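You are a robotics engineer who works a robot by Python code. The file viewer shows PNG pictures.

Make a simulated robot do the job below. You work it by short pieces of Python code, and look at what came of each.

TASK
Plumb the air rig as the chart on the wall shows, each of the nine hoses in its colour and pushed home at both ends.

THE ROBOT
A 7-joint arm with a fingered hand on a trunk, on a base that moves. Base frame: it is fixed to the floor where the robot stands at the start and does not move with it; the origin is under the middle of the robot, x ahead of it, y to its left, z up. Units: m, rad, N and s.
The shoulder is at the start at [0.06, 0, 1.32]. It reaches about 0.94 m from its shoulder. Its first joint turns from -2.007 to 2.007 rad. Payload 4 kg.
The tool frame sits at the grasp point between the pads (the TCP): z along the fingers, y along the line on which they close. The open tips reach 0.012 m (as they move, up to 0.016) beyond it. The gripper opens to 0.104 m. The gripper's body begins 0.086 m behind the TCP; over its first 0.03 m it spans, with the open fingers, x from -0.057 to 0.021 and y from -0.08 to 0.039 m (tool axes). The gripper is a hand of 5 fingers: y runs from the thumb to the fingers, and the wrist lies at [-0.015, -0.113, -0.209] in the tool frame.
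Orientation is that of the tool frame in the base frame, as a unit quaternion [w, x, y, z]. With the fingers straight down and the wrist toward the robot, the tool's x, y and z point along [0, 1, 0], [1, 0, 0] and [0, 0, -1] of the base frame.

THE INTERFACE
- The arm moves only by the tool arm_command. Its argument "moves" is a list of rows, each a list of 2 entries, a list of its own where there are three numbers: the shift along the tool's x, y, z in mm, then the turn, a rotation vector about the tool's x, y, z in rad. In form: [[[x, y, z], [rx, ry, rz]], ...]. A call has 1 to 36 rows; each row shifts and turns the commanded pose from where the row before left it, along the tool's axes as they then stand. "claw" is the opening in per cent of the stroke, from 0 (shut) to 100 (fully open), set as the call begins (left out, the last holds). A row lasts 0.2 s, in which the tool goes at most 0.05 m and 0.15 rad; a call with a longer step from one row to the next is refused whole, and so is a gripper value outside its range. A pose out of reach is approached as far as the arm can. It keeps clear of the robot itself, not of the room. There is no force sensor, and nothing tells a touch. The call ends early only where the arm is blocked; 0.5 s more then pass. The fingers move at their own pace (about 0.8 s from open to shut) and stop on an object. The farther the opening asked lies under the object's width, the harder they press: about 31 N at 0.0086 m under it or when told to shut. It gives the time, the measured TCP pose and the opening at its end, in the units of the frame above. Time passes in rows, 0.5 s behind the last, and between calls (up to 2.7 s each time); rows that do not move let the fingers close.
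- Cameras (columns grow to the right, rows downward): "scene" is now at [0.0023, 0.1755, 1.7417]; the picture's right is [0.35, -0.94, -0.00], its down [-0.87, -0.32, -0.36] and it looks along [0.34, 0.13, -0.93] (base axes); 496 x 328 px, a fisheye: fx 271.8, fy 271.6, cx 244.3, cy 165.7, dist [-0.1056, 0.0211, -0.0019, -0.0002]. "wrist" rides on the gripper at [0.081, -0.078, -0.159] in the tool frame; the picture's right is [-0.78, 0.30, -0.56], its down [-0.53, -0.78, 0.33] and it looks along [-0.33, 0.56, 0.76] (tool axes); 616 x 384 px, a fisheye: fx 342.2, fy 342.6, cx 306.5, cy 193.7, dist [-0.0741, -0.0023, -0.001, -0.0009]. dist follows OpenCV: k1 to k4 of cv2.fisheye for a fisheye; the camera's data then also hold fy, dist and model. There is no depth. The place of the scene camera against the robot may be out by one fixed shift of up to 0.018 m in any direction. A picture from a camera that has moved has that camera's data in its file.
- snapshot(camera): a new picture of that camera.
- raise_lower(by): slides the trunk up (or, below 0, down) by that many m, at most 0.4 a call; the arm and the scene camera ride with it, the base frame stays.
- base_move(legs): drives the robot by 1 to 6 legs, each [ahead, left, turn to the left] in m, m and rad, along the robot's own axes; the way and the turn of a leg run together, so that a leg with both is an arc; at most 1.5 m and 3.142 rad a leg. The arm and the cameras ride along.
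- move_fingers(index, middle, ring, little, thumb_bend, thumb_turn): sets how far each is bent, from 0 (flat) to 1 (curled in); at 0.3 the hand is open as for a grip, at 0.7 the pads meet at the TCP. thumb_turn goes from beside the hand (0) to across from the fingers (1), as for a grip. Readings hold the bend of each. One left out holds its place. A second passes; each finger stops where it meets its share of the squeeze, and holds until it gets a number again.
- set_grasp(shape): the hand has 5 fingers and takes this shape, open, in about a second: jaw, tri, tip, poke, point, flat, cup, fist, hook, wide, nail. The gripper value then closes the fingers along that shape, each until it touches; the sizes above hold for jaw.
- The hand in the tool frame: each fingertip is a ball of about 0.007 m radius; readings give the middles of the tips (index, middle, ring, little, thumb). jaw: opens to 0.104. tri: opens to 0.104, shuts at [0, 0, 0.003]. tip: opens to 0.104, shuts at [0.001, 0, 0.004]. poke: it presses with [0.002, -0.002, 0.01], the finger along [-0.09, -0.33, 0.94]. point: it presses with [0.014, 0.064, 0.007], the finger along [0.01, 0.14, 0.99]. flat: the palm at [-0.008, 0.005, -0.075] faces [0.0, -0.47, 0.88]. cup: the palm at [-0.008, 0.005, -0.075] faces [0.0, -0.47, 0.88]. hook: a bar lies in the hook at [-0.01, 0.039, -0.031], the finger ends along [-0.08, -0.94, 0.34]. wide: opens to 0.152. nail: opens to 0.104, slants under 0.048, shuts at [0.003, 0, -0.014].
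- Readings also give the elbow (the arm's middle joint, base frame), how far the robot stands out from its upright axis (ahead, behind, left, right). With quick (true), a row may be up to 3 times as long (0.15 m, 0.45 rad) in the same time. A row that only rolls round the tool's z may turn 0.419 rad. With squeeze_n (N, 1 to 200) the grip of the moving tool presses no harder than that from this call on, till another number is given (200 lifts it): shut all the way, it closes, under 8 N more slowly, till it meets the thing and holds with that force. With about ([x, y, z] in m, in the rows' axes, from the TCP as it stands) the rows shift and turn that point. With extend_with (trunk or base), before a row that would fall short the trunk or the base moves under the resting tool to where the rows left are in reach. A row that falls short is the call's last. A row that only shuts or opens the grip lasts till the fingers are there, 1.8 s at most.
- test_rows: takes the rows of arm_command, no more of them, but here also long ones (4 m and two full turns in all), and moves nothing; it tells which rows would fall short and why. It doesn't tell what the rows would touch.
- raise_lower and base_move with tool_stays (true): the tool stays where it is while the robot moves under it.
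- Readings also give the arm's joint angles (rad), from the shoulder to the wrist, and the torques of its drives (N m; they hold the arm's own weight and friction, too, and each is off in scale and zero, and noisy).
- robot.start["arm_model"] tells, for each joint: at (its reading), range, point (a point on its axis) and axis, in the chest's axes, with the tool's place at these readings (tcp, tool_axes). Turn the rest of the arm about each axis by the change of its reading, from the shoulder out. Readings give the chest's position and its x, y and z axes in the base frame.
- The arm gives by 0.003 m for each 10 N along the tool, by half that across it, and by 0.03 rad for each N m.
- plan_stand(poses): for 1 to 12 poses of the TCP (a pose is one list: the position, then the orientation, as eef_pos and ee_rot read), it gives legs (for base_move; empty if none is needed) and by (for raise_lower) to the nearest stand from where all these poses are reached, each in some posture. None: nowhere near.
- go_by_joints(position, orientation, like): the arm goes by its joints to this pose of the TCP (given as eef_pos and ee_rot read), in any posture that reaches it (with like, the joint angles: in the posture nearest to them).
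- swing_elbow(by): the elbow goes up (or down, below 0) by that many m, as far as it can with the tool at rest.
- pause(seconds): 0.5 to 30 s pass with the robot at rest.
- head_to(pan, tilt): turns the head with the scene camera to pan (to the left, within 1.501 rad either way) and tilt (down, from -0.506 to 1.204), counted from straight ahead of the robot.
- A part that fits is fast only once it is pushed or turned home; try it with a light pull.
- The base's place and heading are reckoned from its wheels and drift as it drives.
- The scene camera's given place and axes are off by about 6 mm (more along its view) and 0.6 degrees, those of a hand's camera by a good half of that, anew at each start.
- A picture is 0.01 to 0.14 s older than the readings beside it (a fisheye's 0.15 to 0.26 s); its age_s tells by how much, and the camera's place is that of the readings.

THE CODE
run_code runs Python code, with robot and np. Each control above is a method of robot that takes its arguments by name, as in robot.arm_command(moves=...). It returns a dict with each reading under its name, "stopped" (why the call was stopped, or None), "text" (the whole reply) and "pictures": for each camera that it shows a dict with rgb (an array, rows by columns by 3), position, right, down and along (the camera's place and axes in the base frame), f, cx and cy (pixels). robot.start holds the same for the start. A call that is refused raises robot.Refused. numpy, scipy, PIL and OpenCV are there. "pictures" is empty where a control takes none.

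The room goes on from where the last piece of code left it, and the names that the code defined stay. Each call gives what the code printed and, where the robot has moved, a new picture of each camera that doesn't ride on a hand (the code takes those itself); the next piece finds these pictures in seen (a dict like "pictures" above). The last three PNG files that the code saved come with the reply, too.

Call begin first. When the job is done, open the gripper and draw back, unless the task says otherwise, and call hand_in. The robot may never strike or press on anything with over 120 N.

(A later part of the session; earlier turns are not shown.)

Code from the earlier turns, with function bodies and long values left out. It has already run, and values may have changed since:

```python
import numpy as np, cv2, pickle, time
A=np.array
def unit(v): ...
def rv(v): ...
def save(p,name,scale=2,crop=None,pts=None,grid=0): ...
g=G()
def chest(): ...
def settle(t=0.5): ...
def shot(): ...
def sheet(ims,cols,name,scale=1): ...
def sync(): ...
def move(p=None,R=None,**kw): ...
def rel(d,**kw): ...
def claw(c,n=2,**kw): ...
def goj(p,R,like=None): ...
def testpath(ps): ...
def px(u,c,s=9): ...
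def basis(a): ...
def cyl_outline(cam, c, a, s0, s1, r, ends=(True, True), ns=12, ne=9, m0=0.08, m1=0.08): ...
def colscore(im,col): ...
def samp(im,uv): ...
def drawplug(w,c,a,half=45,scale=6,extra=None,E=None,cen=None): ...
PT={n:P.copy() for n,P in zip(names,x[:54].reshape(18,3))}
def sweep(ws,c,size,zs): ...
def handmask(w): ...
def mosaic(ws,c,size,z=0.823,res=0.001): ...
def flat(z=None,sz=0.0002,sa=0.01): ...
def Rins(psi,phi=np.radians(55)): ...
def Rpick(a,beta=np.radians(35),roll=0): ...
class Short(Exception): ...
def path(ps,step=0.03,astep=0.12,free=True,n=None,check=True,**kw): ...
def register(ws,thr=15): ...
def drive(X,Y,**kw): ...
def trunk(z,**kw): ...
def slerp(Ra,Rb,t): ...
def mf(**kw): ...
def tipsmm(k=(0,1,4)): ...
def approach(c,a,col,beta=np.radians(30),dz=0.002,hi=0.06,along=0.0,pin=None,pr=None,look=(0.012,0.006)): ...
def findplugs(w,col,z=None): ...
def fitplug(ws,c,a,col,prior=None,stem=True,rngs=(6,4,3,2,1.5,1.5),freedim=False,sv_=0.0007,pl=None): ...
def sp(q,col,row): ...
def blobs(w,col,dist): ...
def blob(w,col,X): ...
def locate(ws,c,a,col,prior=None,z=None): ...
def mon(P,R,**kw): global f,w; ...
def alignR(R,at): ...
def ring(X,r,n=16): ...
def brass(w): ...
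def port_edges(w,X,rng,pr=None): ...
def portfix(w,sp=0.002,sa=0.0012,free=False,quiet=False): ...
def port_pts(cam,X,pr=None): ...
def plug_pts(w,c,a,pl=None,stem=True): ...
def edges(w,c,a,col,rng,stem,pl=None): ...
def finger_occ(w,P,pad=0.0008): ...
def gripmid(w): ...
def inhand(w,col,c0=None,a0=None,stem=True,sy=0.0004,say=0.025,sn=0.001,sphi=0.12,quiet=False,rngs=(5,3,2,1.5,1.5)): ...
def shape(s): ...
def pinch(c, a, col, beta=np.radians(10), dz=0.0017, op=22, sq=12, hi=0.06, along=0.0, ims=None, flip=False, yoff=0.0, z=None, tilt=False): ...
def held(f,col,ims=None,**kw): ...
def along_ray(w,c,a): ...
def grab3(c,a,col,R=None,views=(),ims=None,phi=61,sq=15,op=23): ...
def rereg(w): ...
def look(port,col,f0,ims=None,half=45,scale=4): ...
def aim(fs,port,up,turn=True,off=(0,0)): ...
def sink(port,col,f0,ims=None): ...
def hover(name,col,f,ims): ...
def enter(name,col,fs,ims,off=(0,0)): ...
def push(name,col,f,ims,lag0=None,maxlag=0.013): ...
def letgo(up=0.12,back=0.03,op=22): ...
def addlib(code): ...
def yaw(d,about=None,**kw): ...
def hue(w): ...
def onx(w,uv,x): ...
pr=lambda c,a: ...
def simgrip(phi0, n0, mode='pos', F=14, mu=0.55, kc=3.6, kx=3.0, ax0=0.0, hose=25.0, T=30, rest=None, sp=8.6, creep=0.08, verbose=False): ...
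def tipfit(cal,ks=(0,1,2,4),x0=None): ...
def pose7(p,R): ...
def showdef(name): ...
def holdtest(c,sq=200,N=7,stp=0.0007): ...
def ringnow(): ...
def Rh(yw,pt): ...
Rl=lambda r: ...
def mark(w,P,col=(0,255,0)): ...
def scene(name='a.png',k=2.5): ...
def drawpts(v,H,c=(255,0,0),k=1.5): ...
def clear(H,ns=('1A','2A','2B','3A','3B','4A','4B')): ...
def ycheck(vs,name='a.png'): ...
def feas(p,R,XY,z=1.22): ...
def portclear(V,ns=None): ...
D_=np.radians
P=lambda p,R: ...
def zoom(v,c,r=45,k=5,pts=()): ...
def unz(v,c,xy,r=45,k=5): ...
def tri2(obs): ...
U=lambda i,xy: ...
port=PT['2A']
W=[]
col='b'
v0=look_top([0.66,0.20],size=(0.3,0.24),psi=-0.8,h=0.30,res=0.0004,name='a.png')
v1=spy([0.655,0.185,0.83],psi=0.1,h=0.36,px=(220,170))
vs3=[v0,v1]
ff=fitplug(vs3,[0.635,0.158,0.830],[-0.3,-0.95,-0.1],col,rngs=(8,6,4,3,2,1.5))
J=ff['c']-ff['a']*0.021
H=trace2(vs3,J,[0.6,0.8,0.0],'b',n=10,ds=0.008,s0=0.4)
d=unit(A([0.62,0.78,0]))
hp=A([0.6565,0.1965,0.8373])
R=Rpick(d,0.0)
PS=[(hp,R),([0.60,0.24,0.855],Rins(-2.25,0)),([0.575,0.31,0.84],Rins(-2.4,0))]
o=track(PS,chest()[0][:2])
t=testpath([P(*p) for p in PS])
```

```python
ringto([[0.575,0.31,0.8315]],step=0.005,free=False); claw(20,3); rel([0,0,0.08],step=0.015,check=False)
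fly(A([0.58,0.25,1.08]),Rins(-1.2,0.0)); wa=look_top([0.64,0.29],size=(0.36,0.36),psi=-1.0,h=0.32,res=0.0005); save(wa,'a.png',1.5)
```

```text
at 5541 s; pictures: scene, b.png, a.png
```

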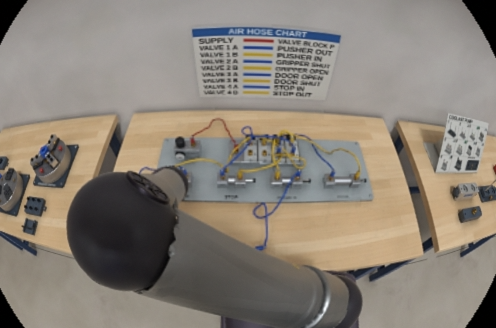

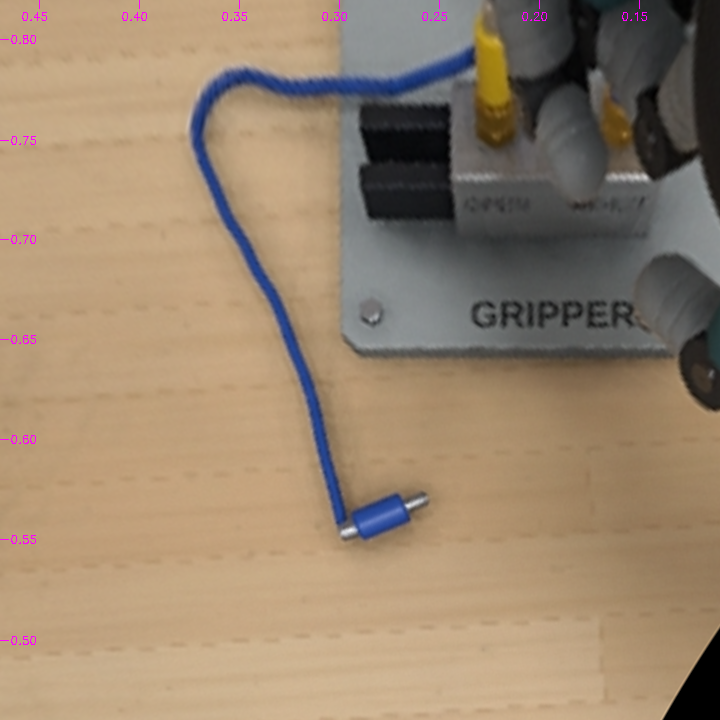

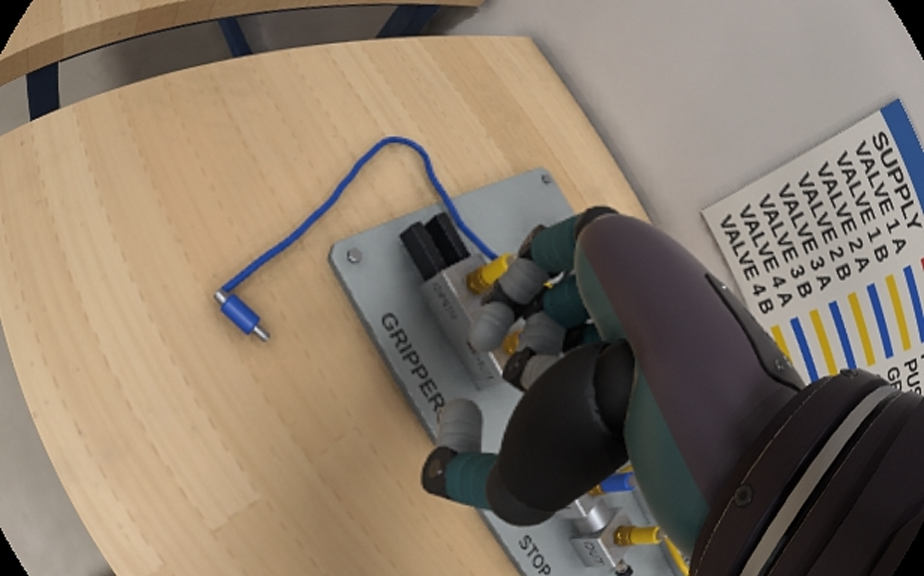

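```python
f=findplug(wa,[0.561,0.279],[0.39,-0.92],col); J=f['c']-f['a']*0.021; print(J)
R=Rins(0.2,0.0); goodpose(A([0.58,0.26,1.03]),R,pref=[-0.7,1.0,-0.3,1.4,-1.7,-0.8,0.9])
sweepplug(J[:2],-30,-135,r=0.033,R=R)
wa=look_top([0.555,0.28],size=(0.2,0.2),psi=0.1,h=0.25,res=0.0003,name='a.png')
```

```text
found [0.561  0.2792 0.8273] [ 0.39 -0.92 -0.  ] 48 0.23
[0.5528 0.2986 0.8273]
posture [-0.95  0.8  -0.34  1.52 -1.96 -0.86  1.3 ]
at 5555 s; pictures: scene, a.png
```

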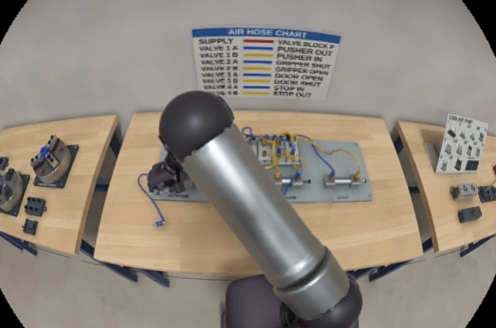

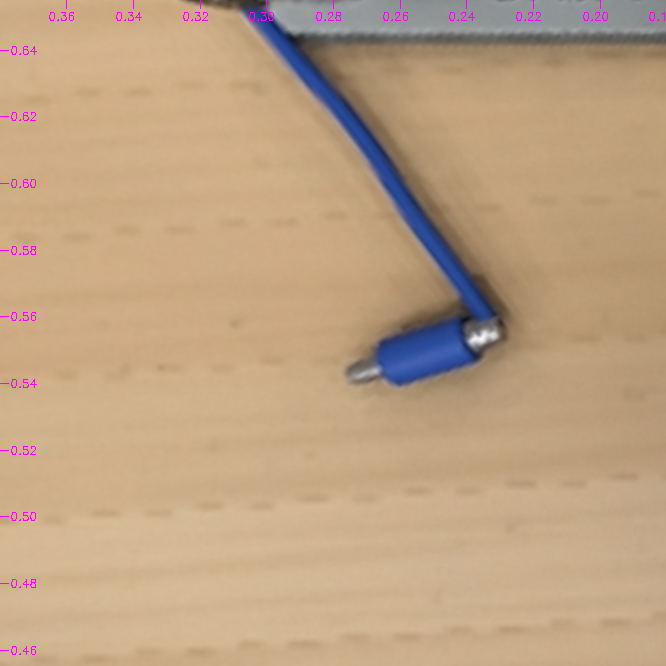

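```python
f=findplug(wa,[0.5495,0.251],[-0.3,0.95],col); J=f['c']-f['a']*0.021; print(J)
sweepplug(J[:2],72,152,r=0.034,R=Rins(0.3,0.0))
wa=look_top([0.55,0.235],size=(0.2,0.2),psi=0.3,h=0.25,res=0.0003,name='a.png')
```

```text
found [0.5496 0.2497 0.8274] [-0.3   0.95  0.01] 57 0.13
[0.5559 0.2297 0.8272]
at 5571 s; pictures: scene, a.png
```

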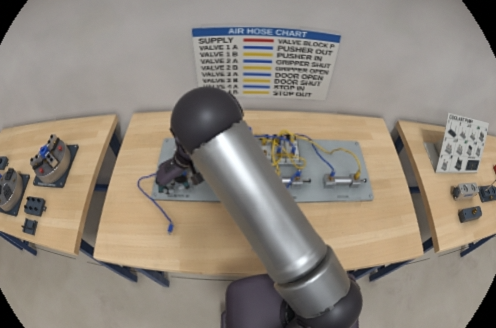

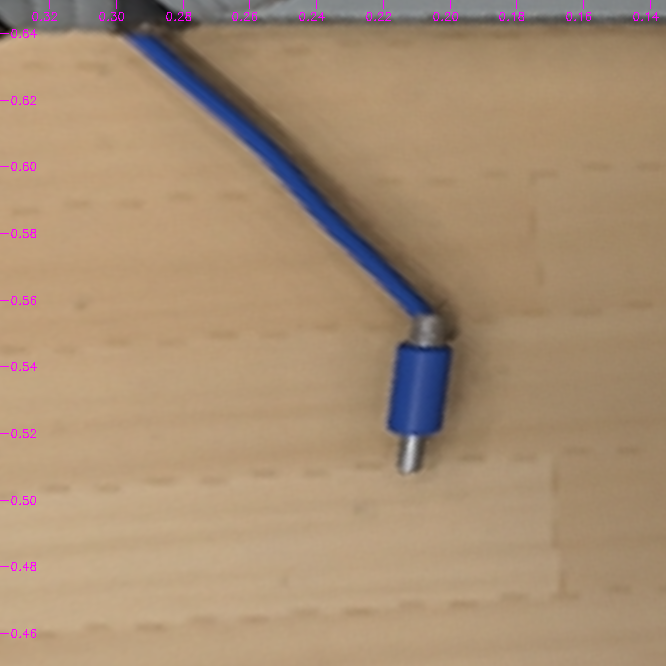

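```python
hp,d=flatgrab(wa,[0.533,0.2095],[-0.99,0.12],col,L=0.0115); R=Rpick(d,D_(24)); name='2A'; port=PT[name]
PS=[([0.58,0.25,0.90],Rins(0.7,D_(5))),([0.63,0.34,0.97],Rins(0.5,D_(28))),([0.75,0.32,1.07],Rins(0.3,D_(42))),([0.80,0.16,1.12],Rins(0.0,D_(50))),([0.79,-0.02,1.10],Rins(-0.3,D_(56))),(port+[0,0,0.13],Rins(-0.5,D_(60))),(port+[0,0,0.04],Rins(-0.5,D_(60)))]
t=testpath([P(hp+[0,0,0.12],R),P(hp,R)]+[P(*p) for p in PS]); print(t,g.q.round(2))
if t[0]:
    R=npinch(hp,d,beta=24,op=16); print(pinched())
    rel([0,0,0.02],step=0.01,check=False); w=shot(); sheet([g.wpre['rgb'],w['rgb']],2,'a.png'); print(tipsmm(),pinched())
```

```text
found [0.534  0.2081 0.8274] [-0.99  0.13 -0.  ] 57 0.14
kink 56 d [-0.66 -0.75  0.  ] psi 0.85 hp [0.5624 0.2139 0.8274]
(True, 'every row is in reach') [-0.7   1.04 -0.24  1.46 -1.93 -0.89  0.93]
touch after 10 mm, F -2.5, z 0.8141
npinch gap 18.3 [[5.4, 3.0, -13.4], [-9.5, -3.4, -47.8], [3.1, -15.3, -14.7]]
True
[[4.1, 4.5, -13.3], [-8.2, -2.8, -59.4], [3.4, -11.9, -15.2]] True
at 5587 s; pictures: scene, b.png, a.png
```

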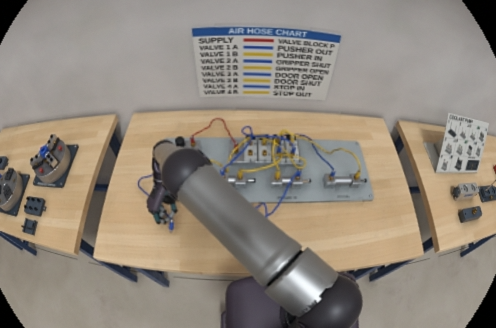

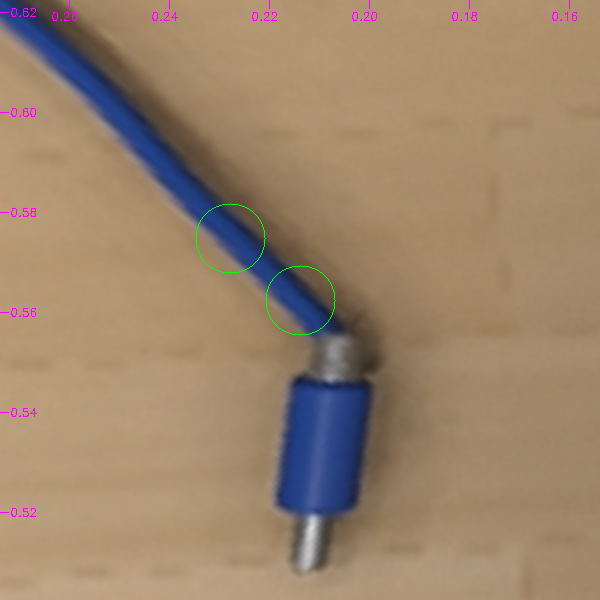

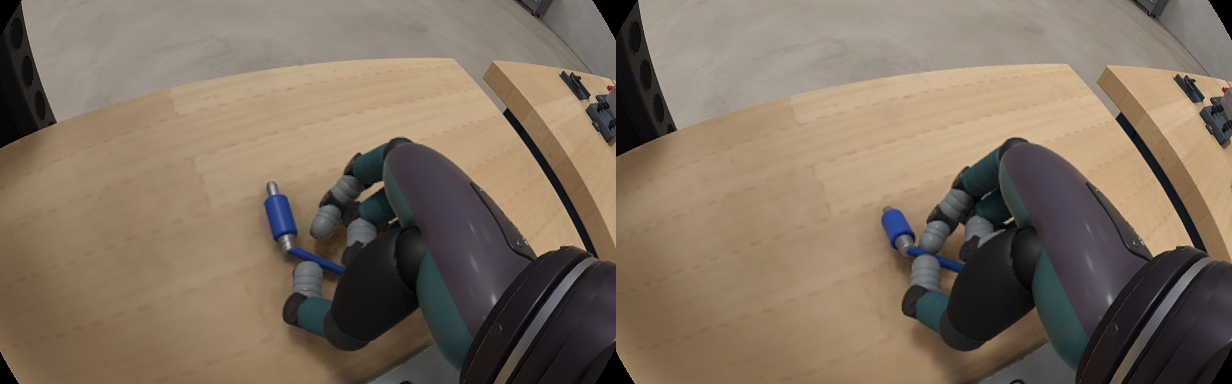

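```python
W=[]
for p in PS[:4]:
    ok=softto([p],lim=0.0048,step=0.01); W.append(shot()['rgb']); print(ok,tipsmm((0,4)),g.q.round(2))
    if not ok: break
sheet(W,2,'b.png'); scene('a.png',2)
```

```text
True [[4.1, 3.0, -12.6], [3.4, -11.9, -15.2]] [-0.77  1.15 -0.14  1.31 -2.07 -0.92  0.78]
True [[4.1, 3.0, -12.6], [3.4, -11.9, -15.2]] [-0.8   1.03 -0.02  1.34 -1.77 -0.52  0.54]
True [[4.1, 3.0, -12.6], [3.4, -11.9, -15.2]] [-0.7   0.92 -0.04  1.27 -1.69 -0.39  0.47]
True [[4.1, 3.0, -12.6], [3.4, -11.9, -15.2]] [-0.58  0.7  -0.13  1.61 -1.02 -0.35 -0.19]
at 5624 s; pictures: scene, b.png, a.png
```

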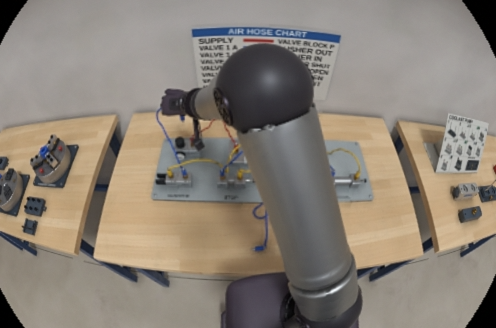

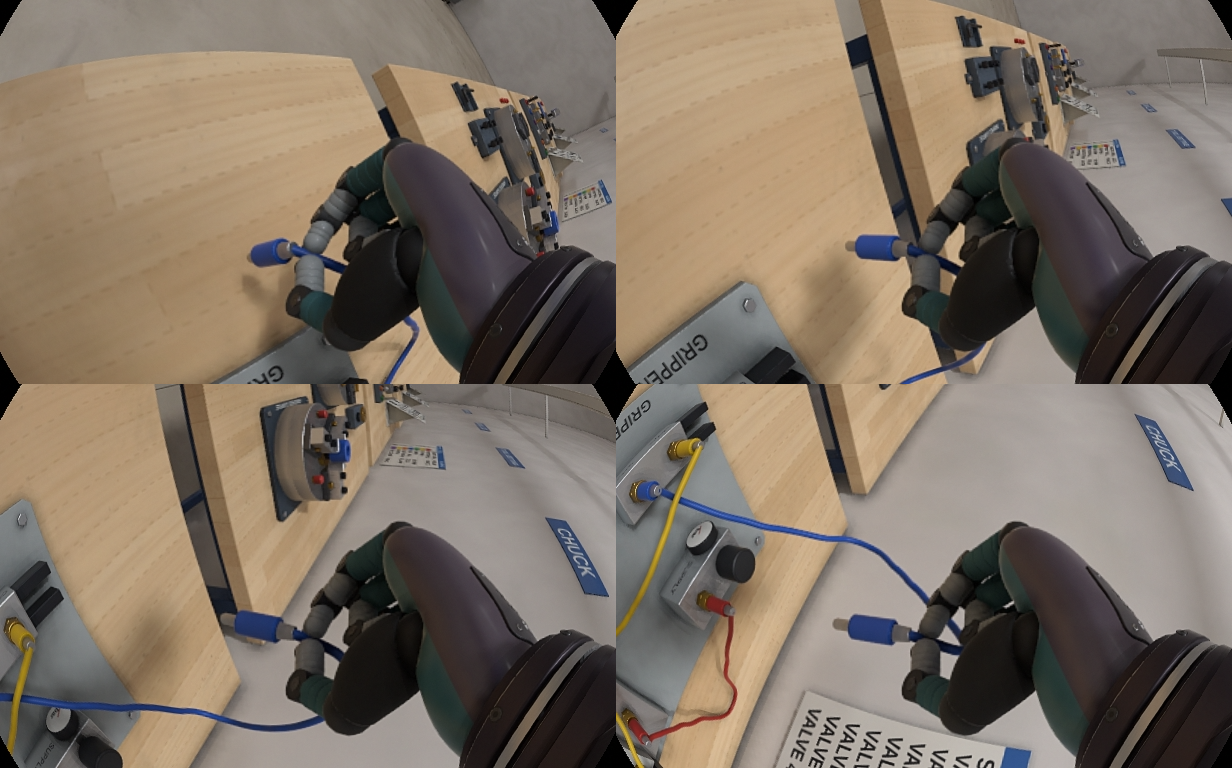

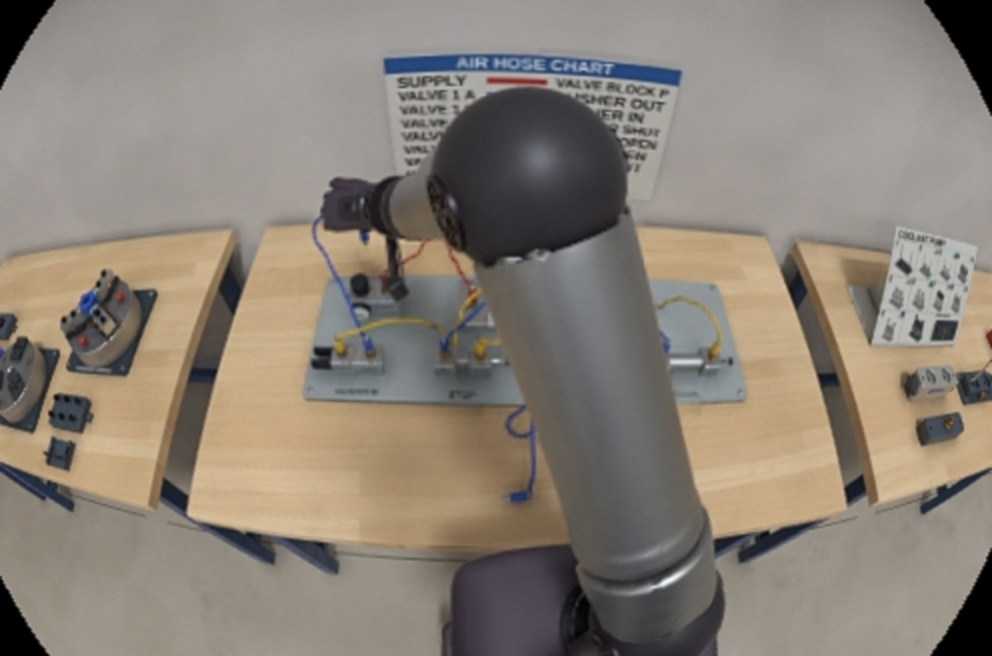

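```python
W=[]
for p in PS[4:6]:
    ok=softto([p],lim=0.0048,step=0.01); settle(0.6); W.append(shot()['rgb']); print(ok,tipsmm((0,4)),g.q.round(2))
    if not ok: break
ims=[]; f=findhang(col,ims); linkinfo(f,0.002); deps=[f['dep']]; f=hang(col,f['top'],ims,fix=True,port=port,sa=0.05)
sheet(W,2,'b.png'); scene('a.png',2)
```

```text
True [[4.1, 3.0, -12.6], [3.4, -11.9, -15.2]] [-0.63  0.63 -0.46  1.96 -0.5  -0.62 -0.6 ]
True [[4.1, 3.0, -12.6], [3.4, -11.9, -15.2]] [-0.55  0.92 -0.53  1.94 -0.22 -0.85 -0.71]
5650 top [ 14.1  -7.5 -13.1] dep 181.9 a [ 0.05 -0.  ] fit 55 0.14 tip [ 0.8091 -0.1192  0.9626]
link [ 9.6 -2.2  2.5] len 10.2 angle 15
5651 top [ 14.1  -7.5 -13. ] dep 182.0 a [ 0.05 -0.  ] fit 55 0.15 tip [-5.9 -6.5 71. ]
at 5651 s; pictures: scene, b.png, a.png
```

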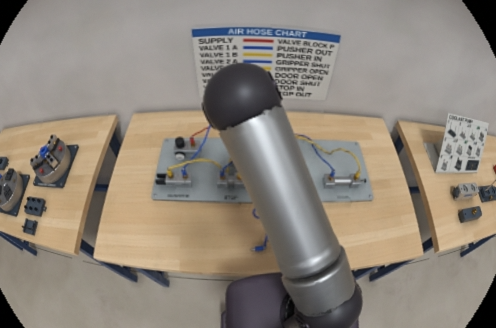

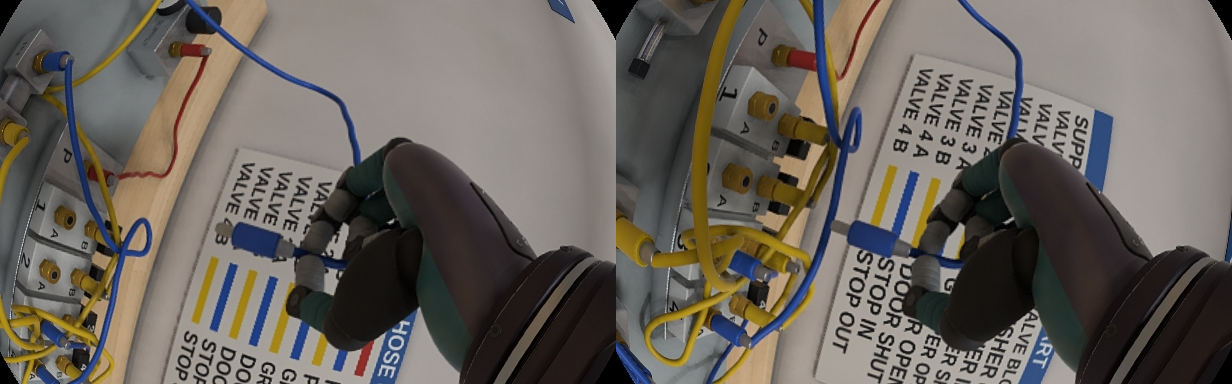

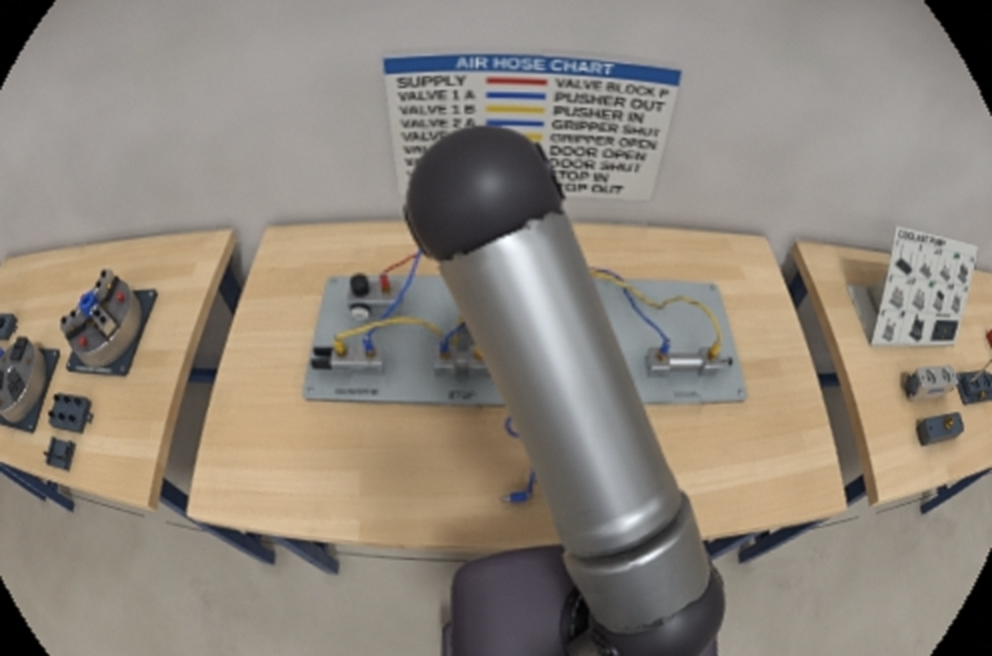

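```python
ims=[]
for up in (0.028,0.008):
    move(g.cp+(port+[0,0,up]-f['tip']-f['ray']*0.002),None,step=0.005,free=False); settle(1); f=hang(col,f['top'],ims,fix=True,port=port,sa=0.05); deps.append(f['dep']); print((g.p-g.cp)*1000,f['w']['position'].round(3))
sheet(ims,3,'a.png'); save(f['w'],'b.png',1.5)
```

```text
5655 top [ 14.4  -8.  -14.1] dep 180.7 a [ 0.1  -0.01] fit 54 0.12 tip [ 0.9 -0.1 27.9]
[ 1.6322 -1.8404 -2.5832] [ 0.632 -0.099  0.98 ]
5659 top [ 13.9  -7.2 -12.5] dep 182.6 a [ 0.05 -0.01] fit 42 0.22 tip [-3.4  0.   8.2]
[-0.5588 -2.6756 -2.5254] [ 0.628 -0.099  0.96 ]
at 5659 s; pictures: scene, a.png, b.png
```

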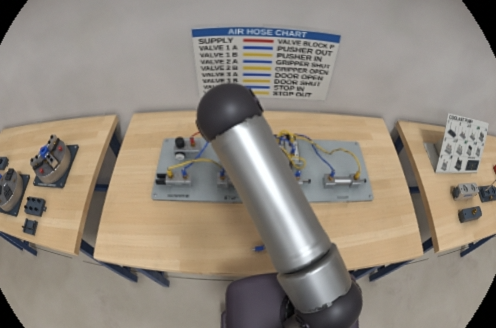

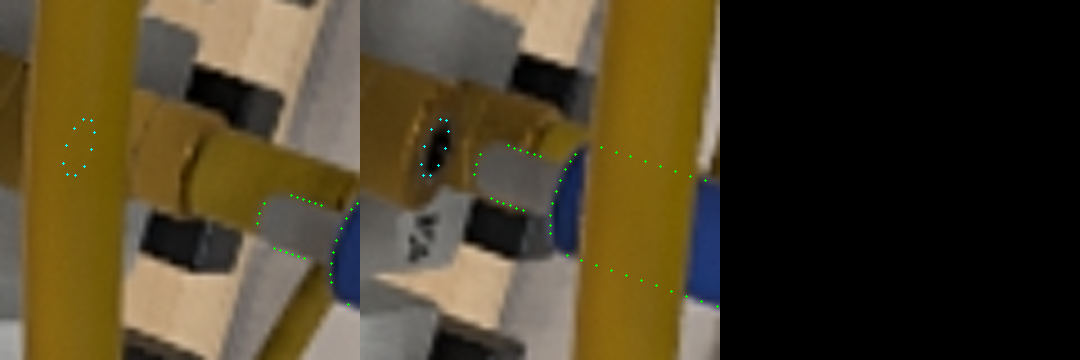

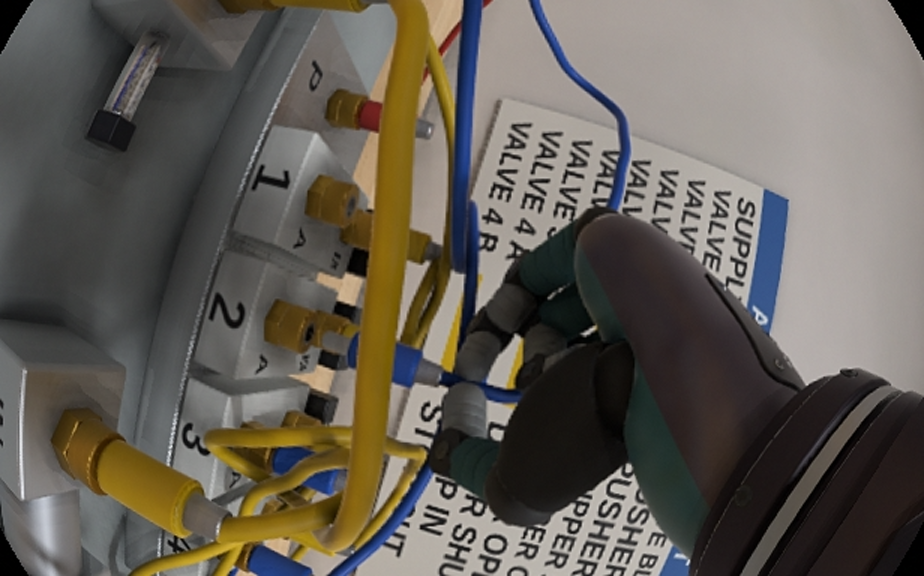

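```python
ims=[]; top=f['top']; T=g.cp+g.cR@top; Rb=rv(g.cR[:,1]*-D_(4.0))@g.cR; print(np.degrees(np.arccos(-g.cR[2,2])),np.degrees(np.arccos(-Rb[2,2])))
if -Rb[2,2]>-g.cR[2,2]: Rb=rv(g.cR[:,1]*D_(4.0))@g.cR
move(T-Rb@top+[0,0,-0.002],Rb,astep=0.03,free=False,check=False); settle(1); f=hang(col,top,ims,fix=True,port=port,sa=0.05); deps=[0.1819,0.182,0.1815]
try: f=enter4(name,col,f,ims,deps=deps,b=0.002,tries=4)
except Short as e: print(e)
sheet(ims[-10:],5,'a.png'); print(tipsmm())
```

```text
59.99999999999999 63.999999999999986
5662 top [ 13.5  -7.1 -12.4] dep 182.9 a [ 0.01 -0.01] fit 43 0.17 tip [-4.8  0.5  6.8]
  try 0 b 2.0 [ 0.  -0.2  2.6] top [ 13.5  -6.8 -11.6] a [ 0.02 -0.  ]
   ex 2.0 up 1.6 side 0.1 dep -2.3 da [ 0.06 -0.  ] F [ 0.3 -0.1 -3.2]
   ex 4.5 up 1.3 side 0.2 dep -1.5 da [ 0.04 -0.01] F [ 0.2  0.  -5.7]
miss
  try 1 b 4.2 [-0.1  0.2  4.4] top [ 13.2  -6.6 -10.9] a [ 0.04 -0.01]
   ex 2.0 up -0.2 side -0.2 dep 4.4 da [-0.01 -0.  ] F [-1.1 -0.  -2.8]
   ex 4.5 up 0.1 side -0.1 dep 4.2 da [-0.01 -0.02] F [-1.6 -0.1 -4.5]
   ex 7.0 up 0.5 side -0.2 dep 3.3 da [ 0.01 -0.01] F [-1.6  0.5 -8.1]
miss
  try 2 b -0.2 [-0.2 -0.5  2.3] top [ 13.4  -6.4 -10.7] a [0.03 0.  ]
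   ex 2.0 up -1.0 side -0.1 dep 1.5 da [-0.01  0.01] F [-0.3  0.1 -0.8]
   ex 4.5 up -2.2 side -0.2 dep 0.5 da [ 0.02 -0.02] F [-0.6 -0.  -2.9]
   ex 7.0 up -3.0 side -0.1 dep 0.7 da [ 0.01 -0.02] F [ 0.  -0.1 -3.3]
   ex 9.5 up -4.6 side -0.3 dep -0.1 da [ 0.02 -0.02] F [-1.  -0.1 -4.7]
   ex 12.0 up -5.2 side -0.2 dep -0.0 da [ 0.01 -0.  ] F [-0.3 -0.  -7.6]
IN 2A
[[4.1, 3.4, -12.8], [-7.9, -1.4, -59.7], [3.0, -10.8, -14.6]]
at 5696 s; pictures: scene, a.png
```

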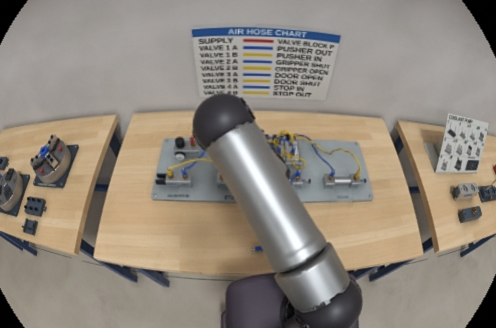

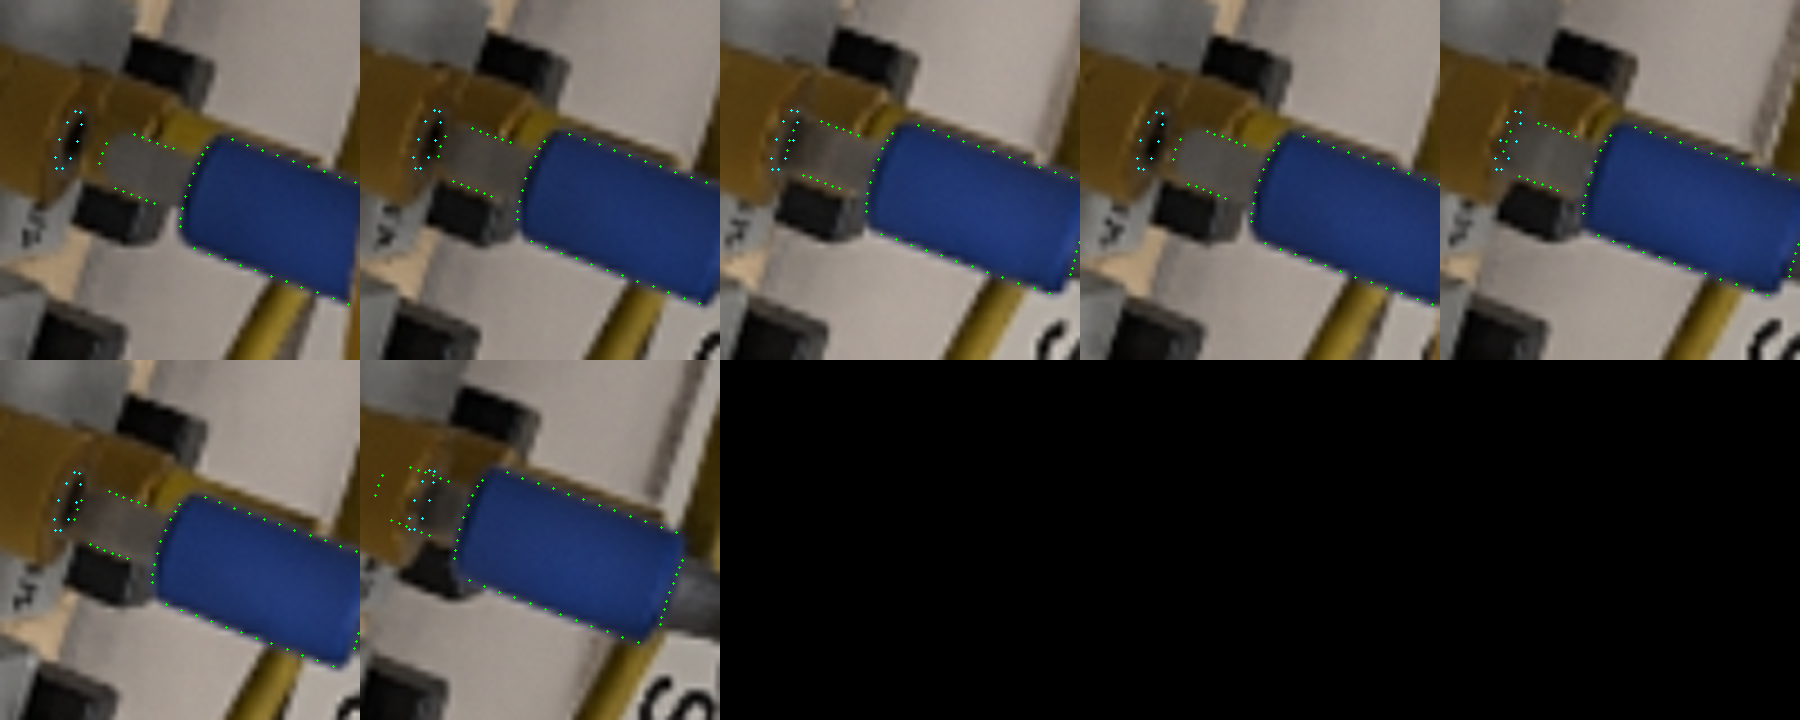

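```python
ims=[]
try: f=pushhose(name,col,f,ims,Fok=12,opn=24)
except Short as e: print(e)
sheet(ims[-5:],5,'a.png'); print(tipsmm()); save(shot(),'b.png',1.5)
```

```text
5697 gap 6.1 scan 6.2 dz 0.8 a [ 0.03 -0.  ] fit 42 57 grip-c [ 3.   0.6 27.6] tq -14.76
5699 gap 6.1 scan 6.4 dz 0.8 a [0.02 0.  ] fit 42 57 grip-c [ 3.6  0.4 28.1] tq -15.42
   F [-1.5  0.1 -5.6]
5701 gap 6.2 scan 6.4 dz 0.6 a [ 0.02 -0.  ] fit 42 57 grip-c [ 5.   0.9 27.7] tq -15.05
   F [-0.2  0.1 -7.1]
5703 gap 5.7 scan 5.8 dz 0.8 a [ 0.01 -0.  ] fit 42 56 grip-c [ 4.6  0.9 26.8] tq -13.53
   F [ 0.5  0.4 -9.8]
5705 gap 4.6 scan 4.6 dz 0.8 a [0.04 0.  ] fit 42 59 grip-c [ 3.5  0.1 26.6] tq -12.23
   F [ -0.5  -0.1 -12. ]
5706 gap 0.6 scan 0.8 dz 0.8 a [ 0.05 -0.  ] fit 41 50 grip-c [ 2.  -0.2 27.8] tq -13.93
   F [ 1.4 -0.1 -9.9]
5708 gap 0.5 scan 0.6 dz 0.6 a [0.06 0.  ] fit 40 50 grip-c [ 1.3  0.  27.2] tq -12.3
   F [ -0.1  -0.9 -11.4]
5710 gap 0.8 scan 1.0 dz 0.4 a [ 0.05 -0.  ] fit 40 47 grip-c [ 1.2  0.9 26.6] tq -9.16
   F [ -1.8   0.6 -17.3]
5715 gap 0.7 scan 1.2 dz -0.2 a [-0.02 -0.03] fit 42 66 grip-c [-26.5  19.3  57.3] tq -17.73
2A HOME
[[2.4, 19.0, -12.7], [-9.5, -4.1, -47.7], [2.4, -19.8, -15.5]]
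at 5716 s; pictures: scene, a.png, b.png
```

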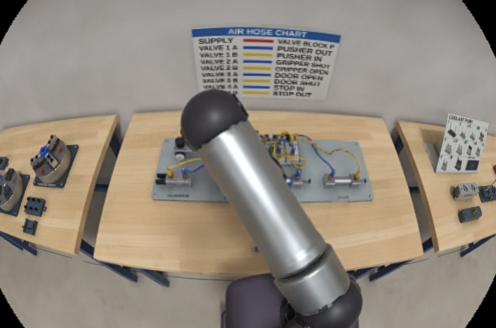

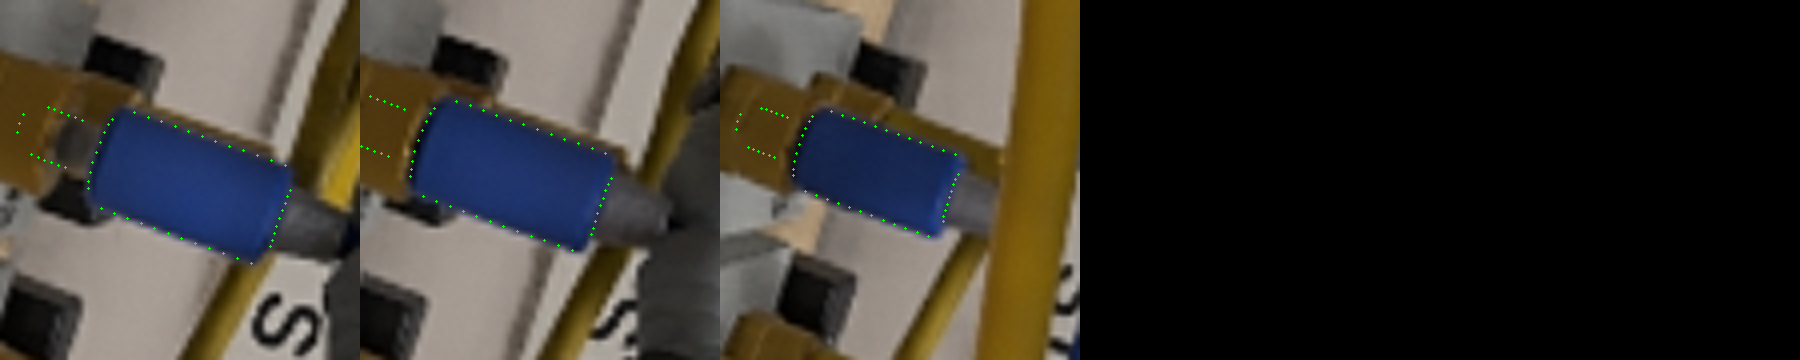

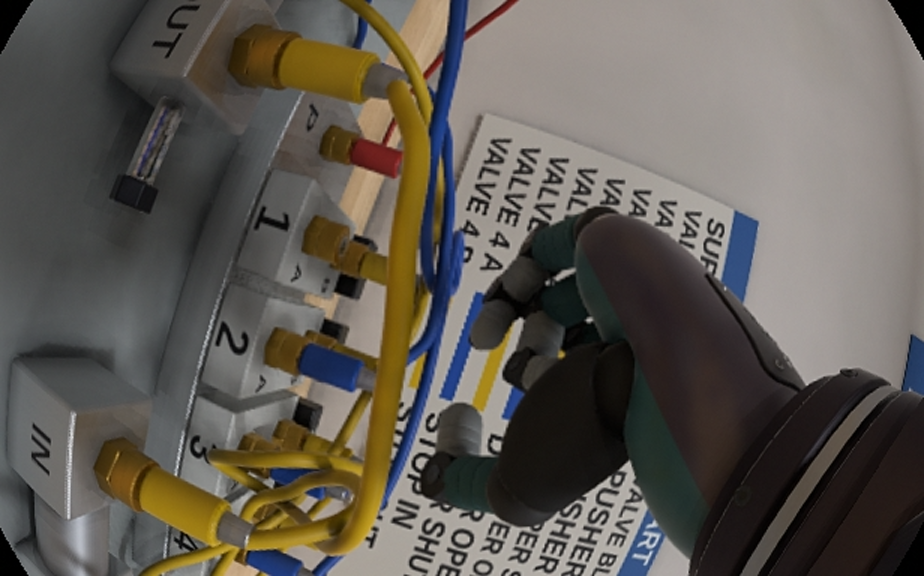

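```python
rel([-0.01,0,0.14],check=False,step=0.02)
vs=[]
for psi,X,Y,ph in ((0.9,0.85,-0.05,28),(0.1,0.84,-0.10,22),(-0.9,0.82,-0.08,25),(-1.7,0.78,-0.12,22)):
    try: fly(A([X,Y,1.10]),Rins(psi,np.radians(ph))); vs.append(portfix(shot(),quiet=True))
    except Short as e: print('skip',psi,str(e)[:60])
H2=trace2(vs,PT['2A']+[0,0,0.0335],[0.4,0.7,0.5],'b',n=16,s0=0.7); H3=trace2(vs,PT['SI']+[0,0,0.0335],[0.7,-0.5,0.3],'b',n=17,s0=0.6); H4=trace2(vs,PT['2B']+[0,0,0.0335],[0.1,0.6,0.7],'y',n=14,s0=0.6)
for H in (H2,H3,H4): print(near(H,['1A']))
sheet([drawpts(v,np.vstack([H2,H3,H4,[PT['1A']+[0,0,z] for z in (0,0.02,0.04,0.06)]])) for v in vs],2,'a.png')
```

```text
1A ['17 [17, 0, 47]']
1A ['10 [6, 8, 36]']
1A ['13 [1, -13, 105]']
at 5728 s; pictures: scene, a.png
```

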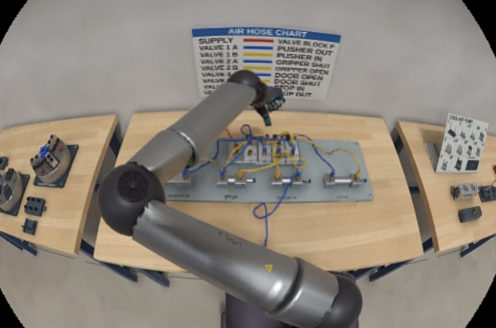

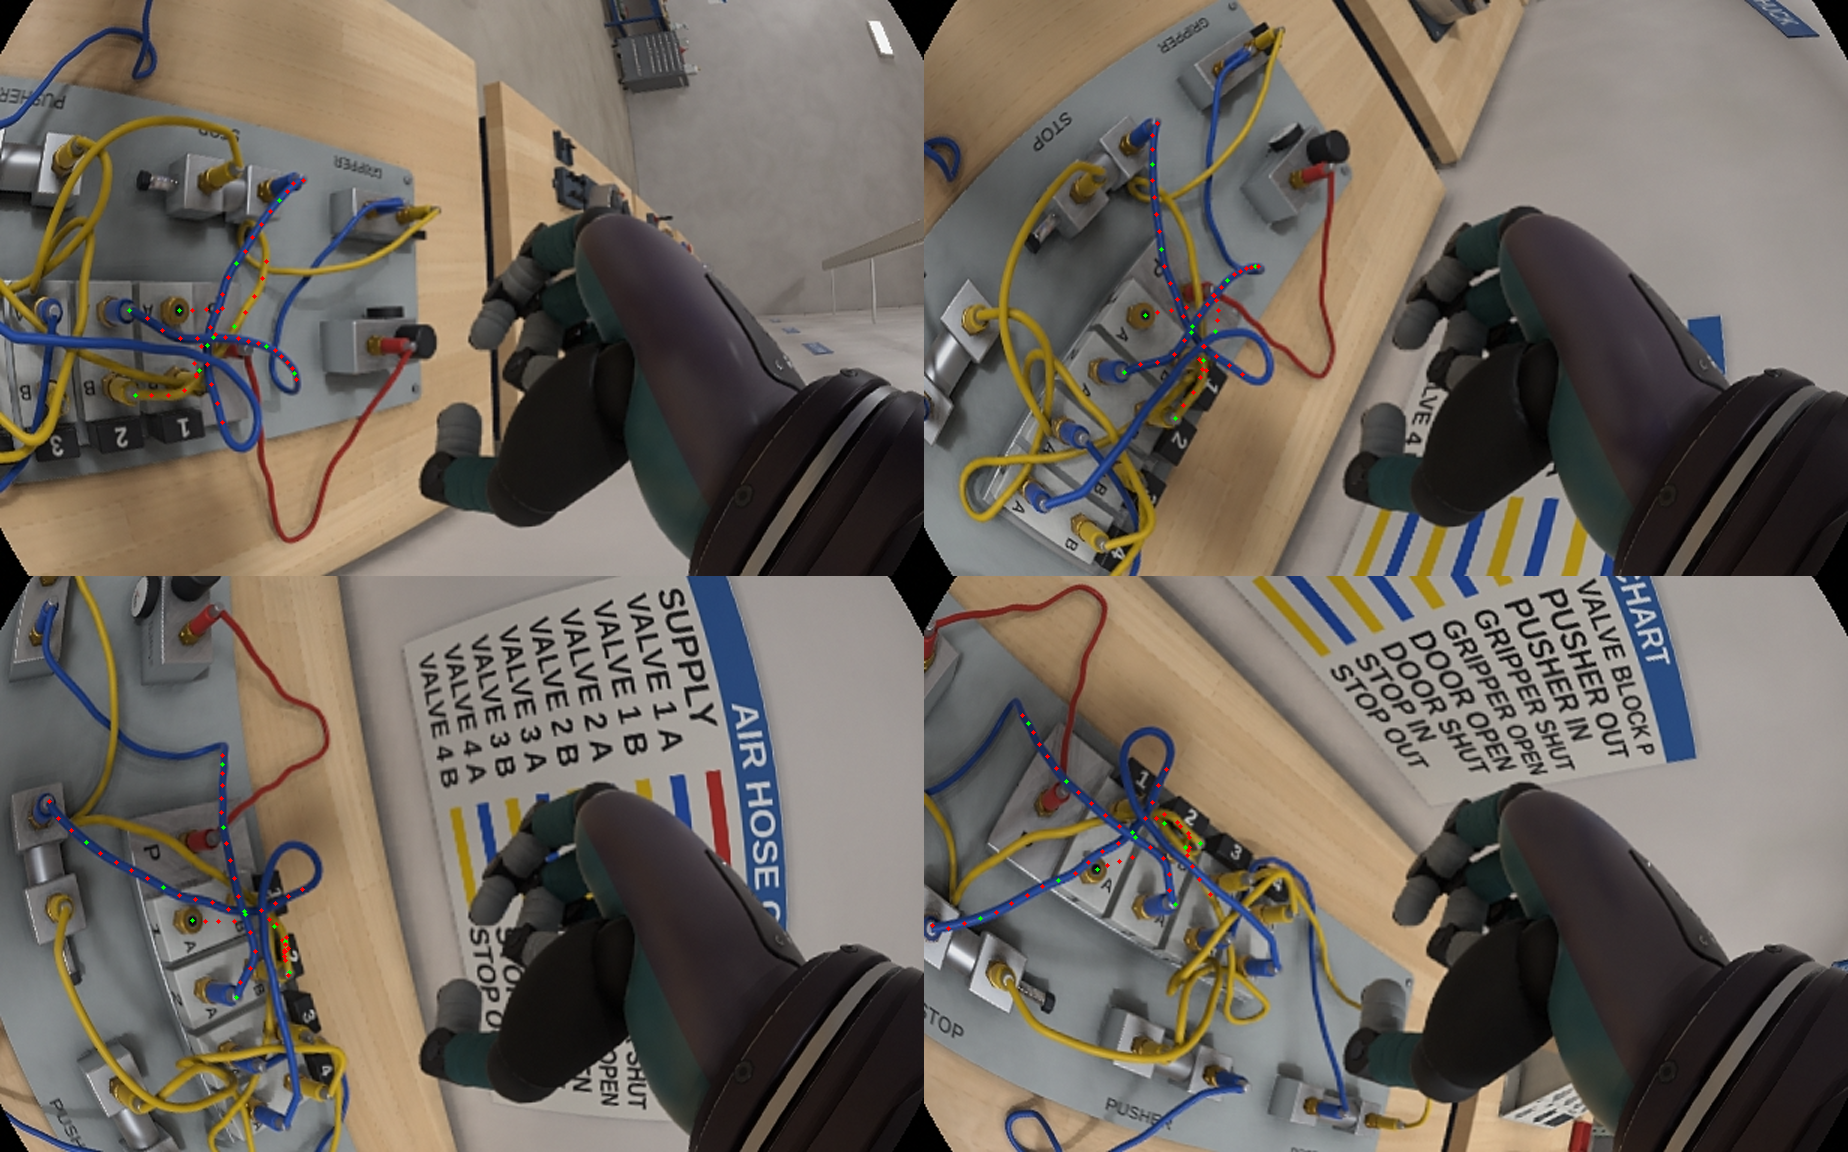

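```python
print(H3.round(3).tolist())
fly(A([0.76,-0.08,1.10]),Rins(-0.3,0.4)); goodpose(A([0.78,-0.07,1.08]),Rins(0.85,D_(30)),pref=[0.0,1.0,-0.3,1.4,-2.0,-1.2,0.0])
ok=nudge([0.794,-0.056,0.9265],[0.819,-0.022,0.9245],0.85,phi=30); print(ok); save(g.wn,'b.png',1.5)
def view1A():
    global vs,H2,H3
    vs=[]
    for psi,X,Y,ph in ((0.9,0.85,-0.05,28),(0.1,0.84,-0.10,22),(-0.9,0.82,-0.08,25)):
        try: fly(A([X,Y,1.10]),Rins(psi,np.radians(ph))); vs.append(portfix(shot(),quiet=True))
        except Short as e: print('skip',psi,str(e)[:60])
    H2=trace2(vs,PT['2A']+[0,0,0.0335],[0.4,0.7,0.5],'b',n=12,s0=0.7); H3=trace2(vs,PT['SI']+[0,0,0.0335],[0.7,-0.5,0.3],'b',n=14,s0=0.6)
    for H in (H2,H3): print(near(H,['1A']))
    sheet([drawpts(v,np.vstack([H2,H3,[PT['1A']+[0,0,z] for z in (0,0.02,0.04,0.06)]])) for v in vs],2,'a.png')
view1A()
```

```text
[[0.719, 0.034, 0.916], [0.723, 0.022, 0.917], [0.731, 0.014, 0.92], [0.739, 0.005, 0.922], [0.748, -0.003, 0.922], [0.757, -0.01, 0.921], [0.767, -0.017, 0.921], [0.777, -0.024, 0.921], [0.786, -0.032, 0.922], [0.795, -0.04, 0.923], [0.806, -0.045, 0.923], [0.817, -0.05, 0.925], [0.826, -0.057, 0.927], [0.837, -0.061, 0.93], [0.848, -0.064, 0.932], [0.86, -0.063, 0.933], [0.872, -0.061, 0.935], [0.884, -0.059, 0.936]]
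posture [-0.14  0.89 -0.34  1.24 -2.15 -1.53  0.11]
True
1A ['29 [29, -5, 45]']
1A ['29 [18, 23, 37]']
at 5759 s; pictures: scene, b.png, a.png
```

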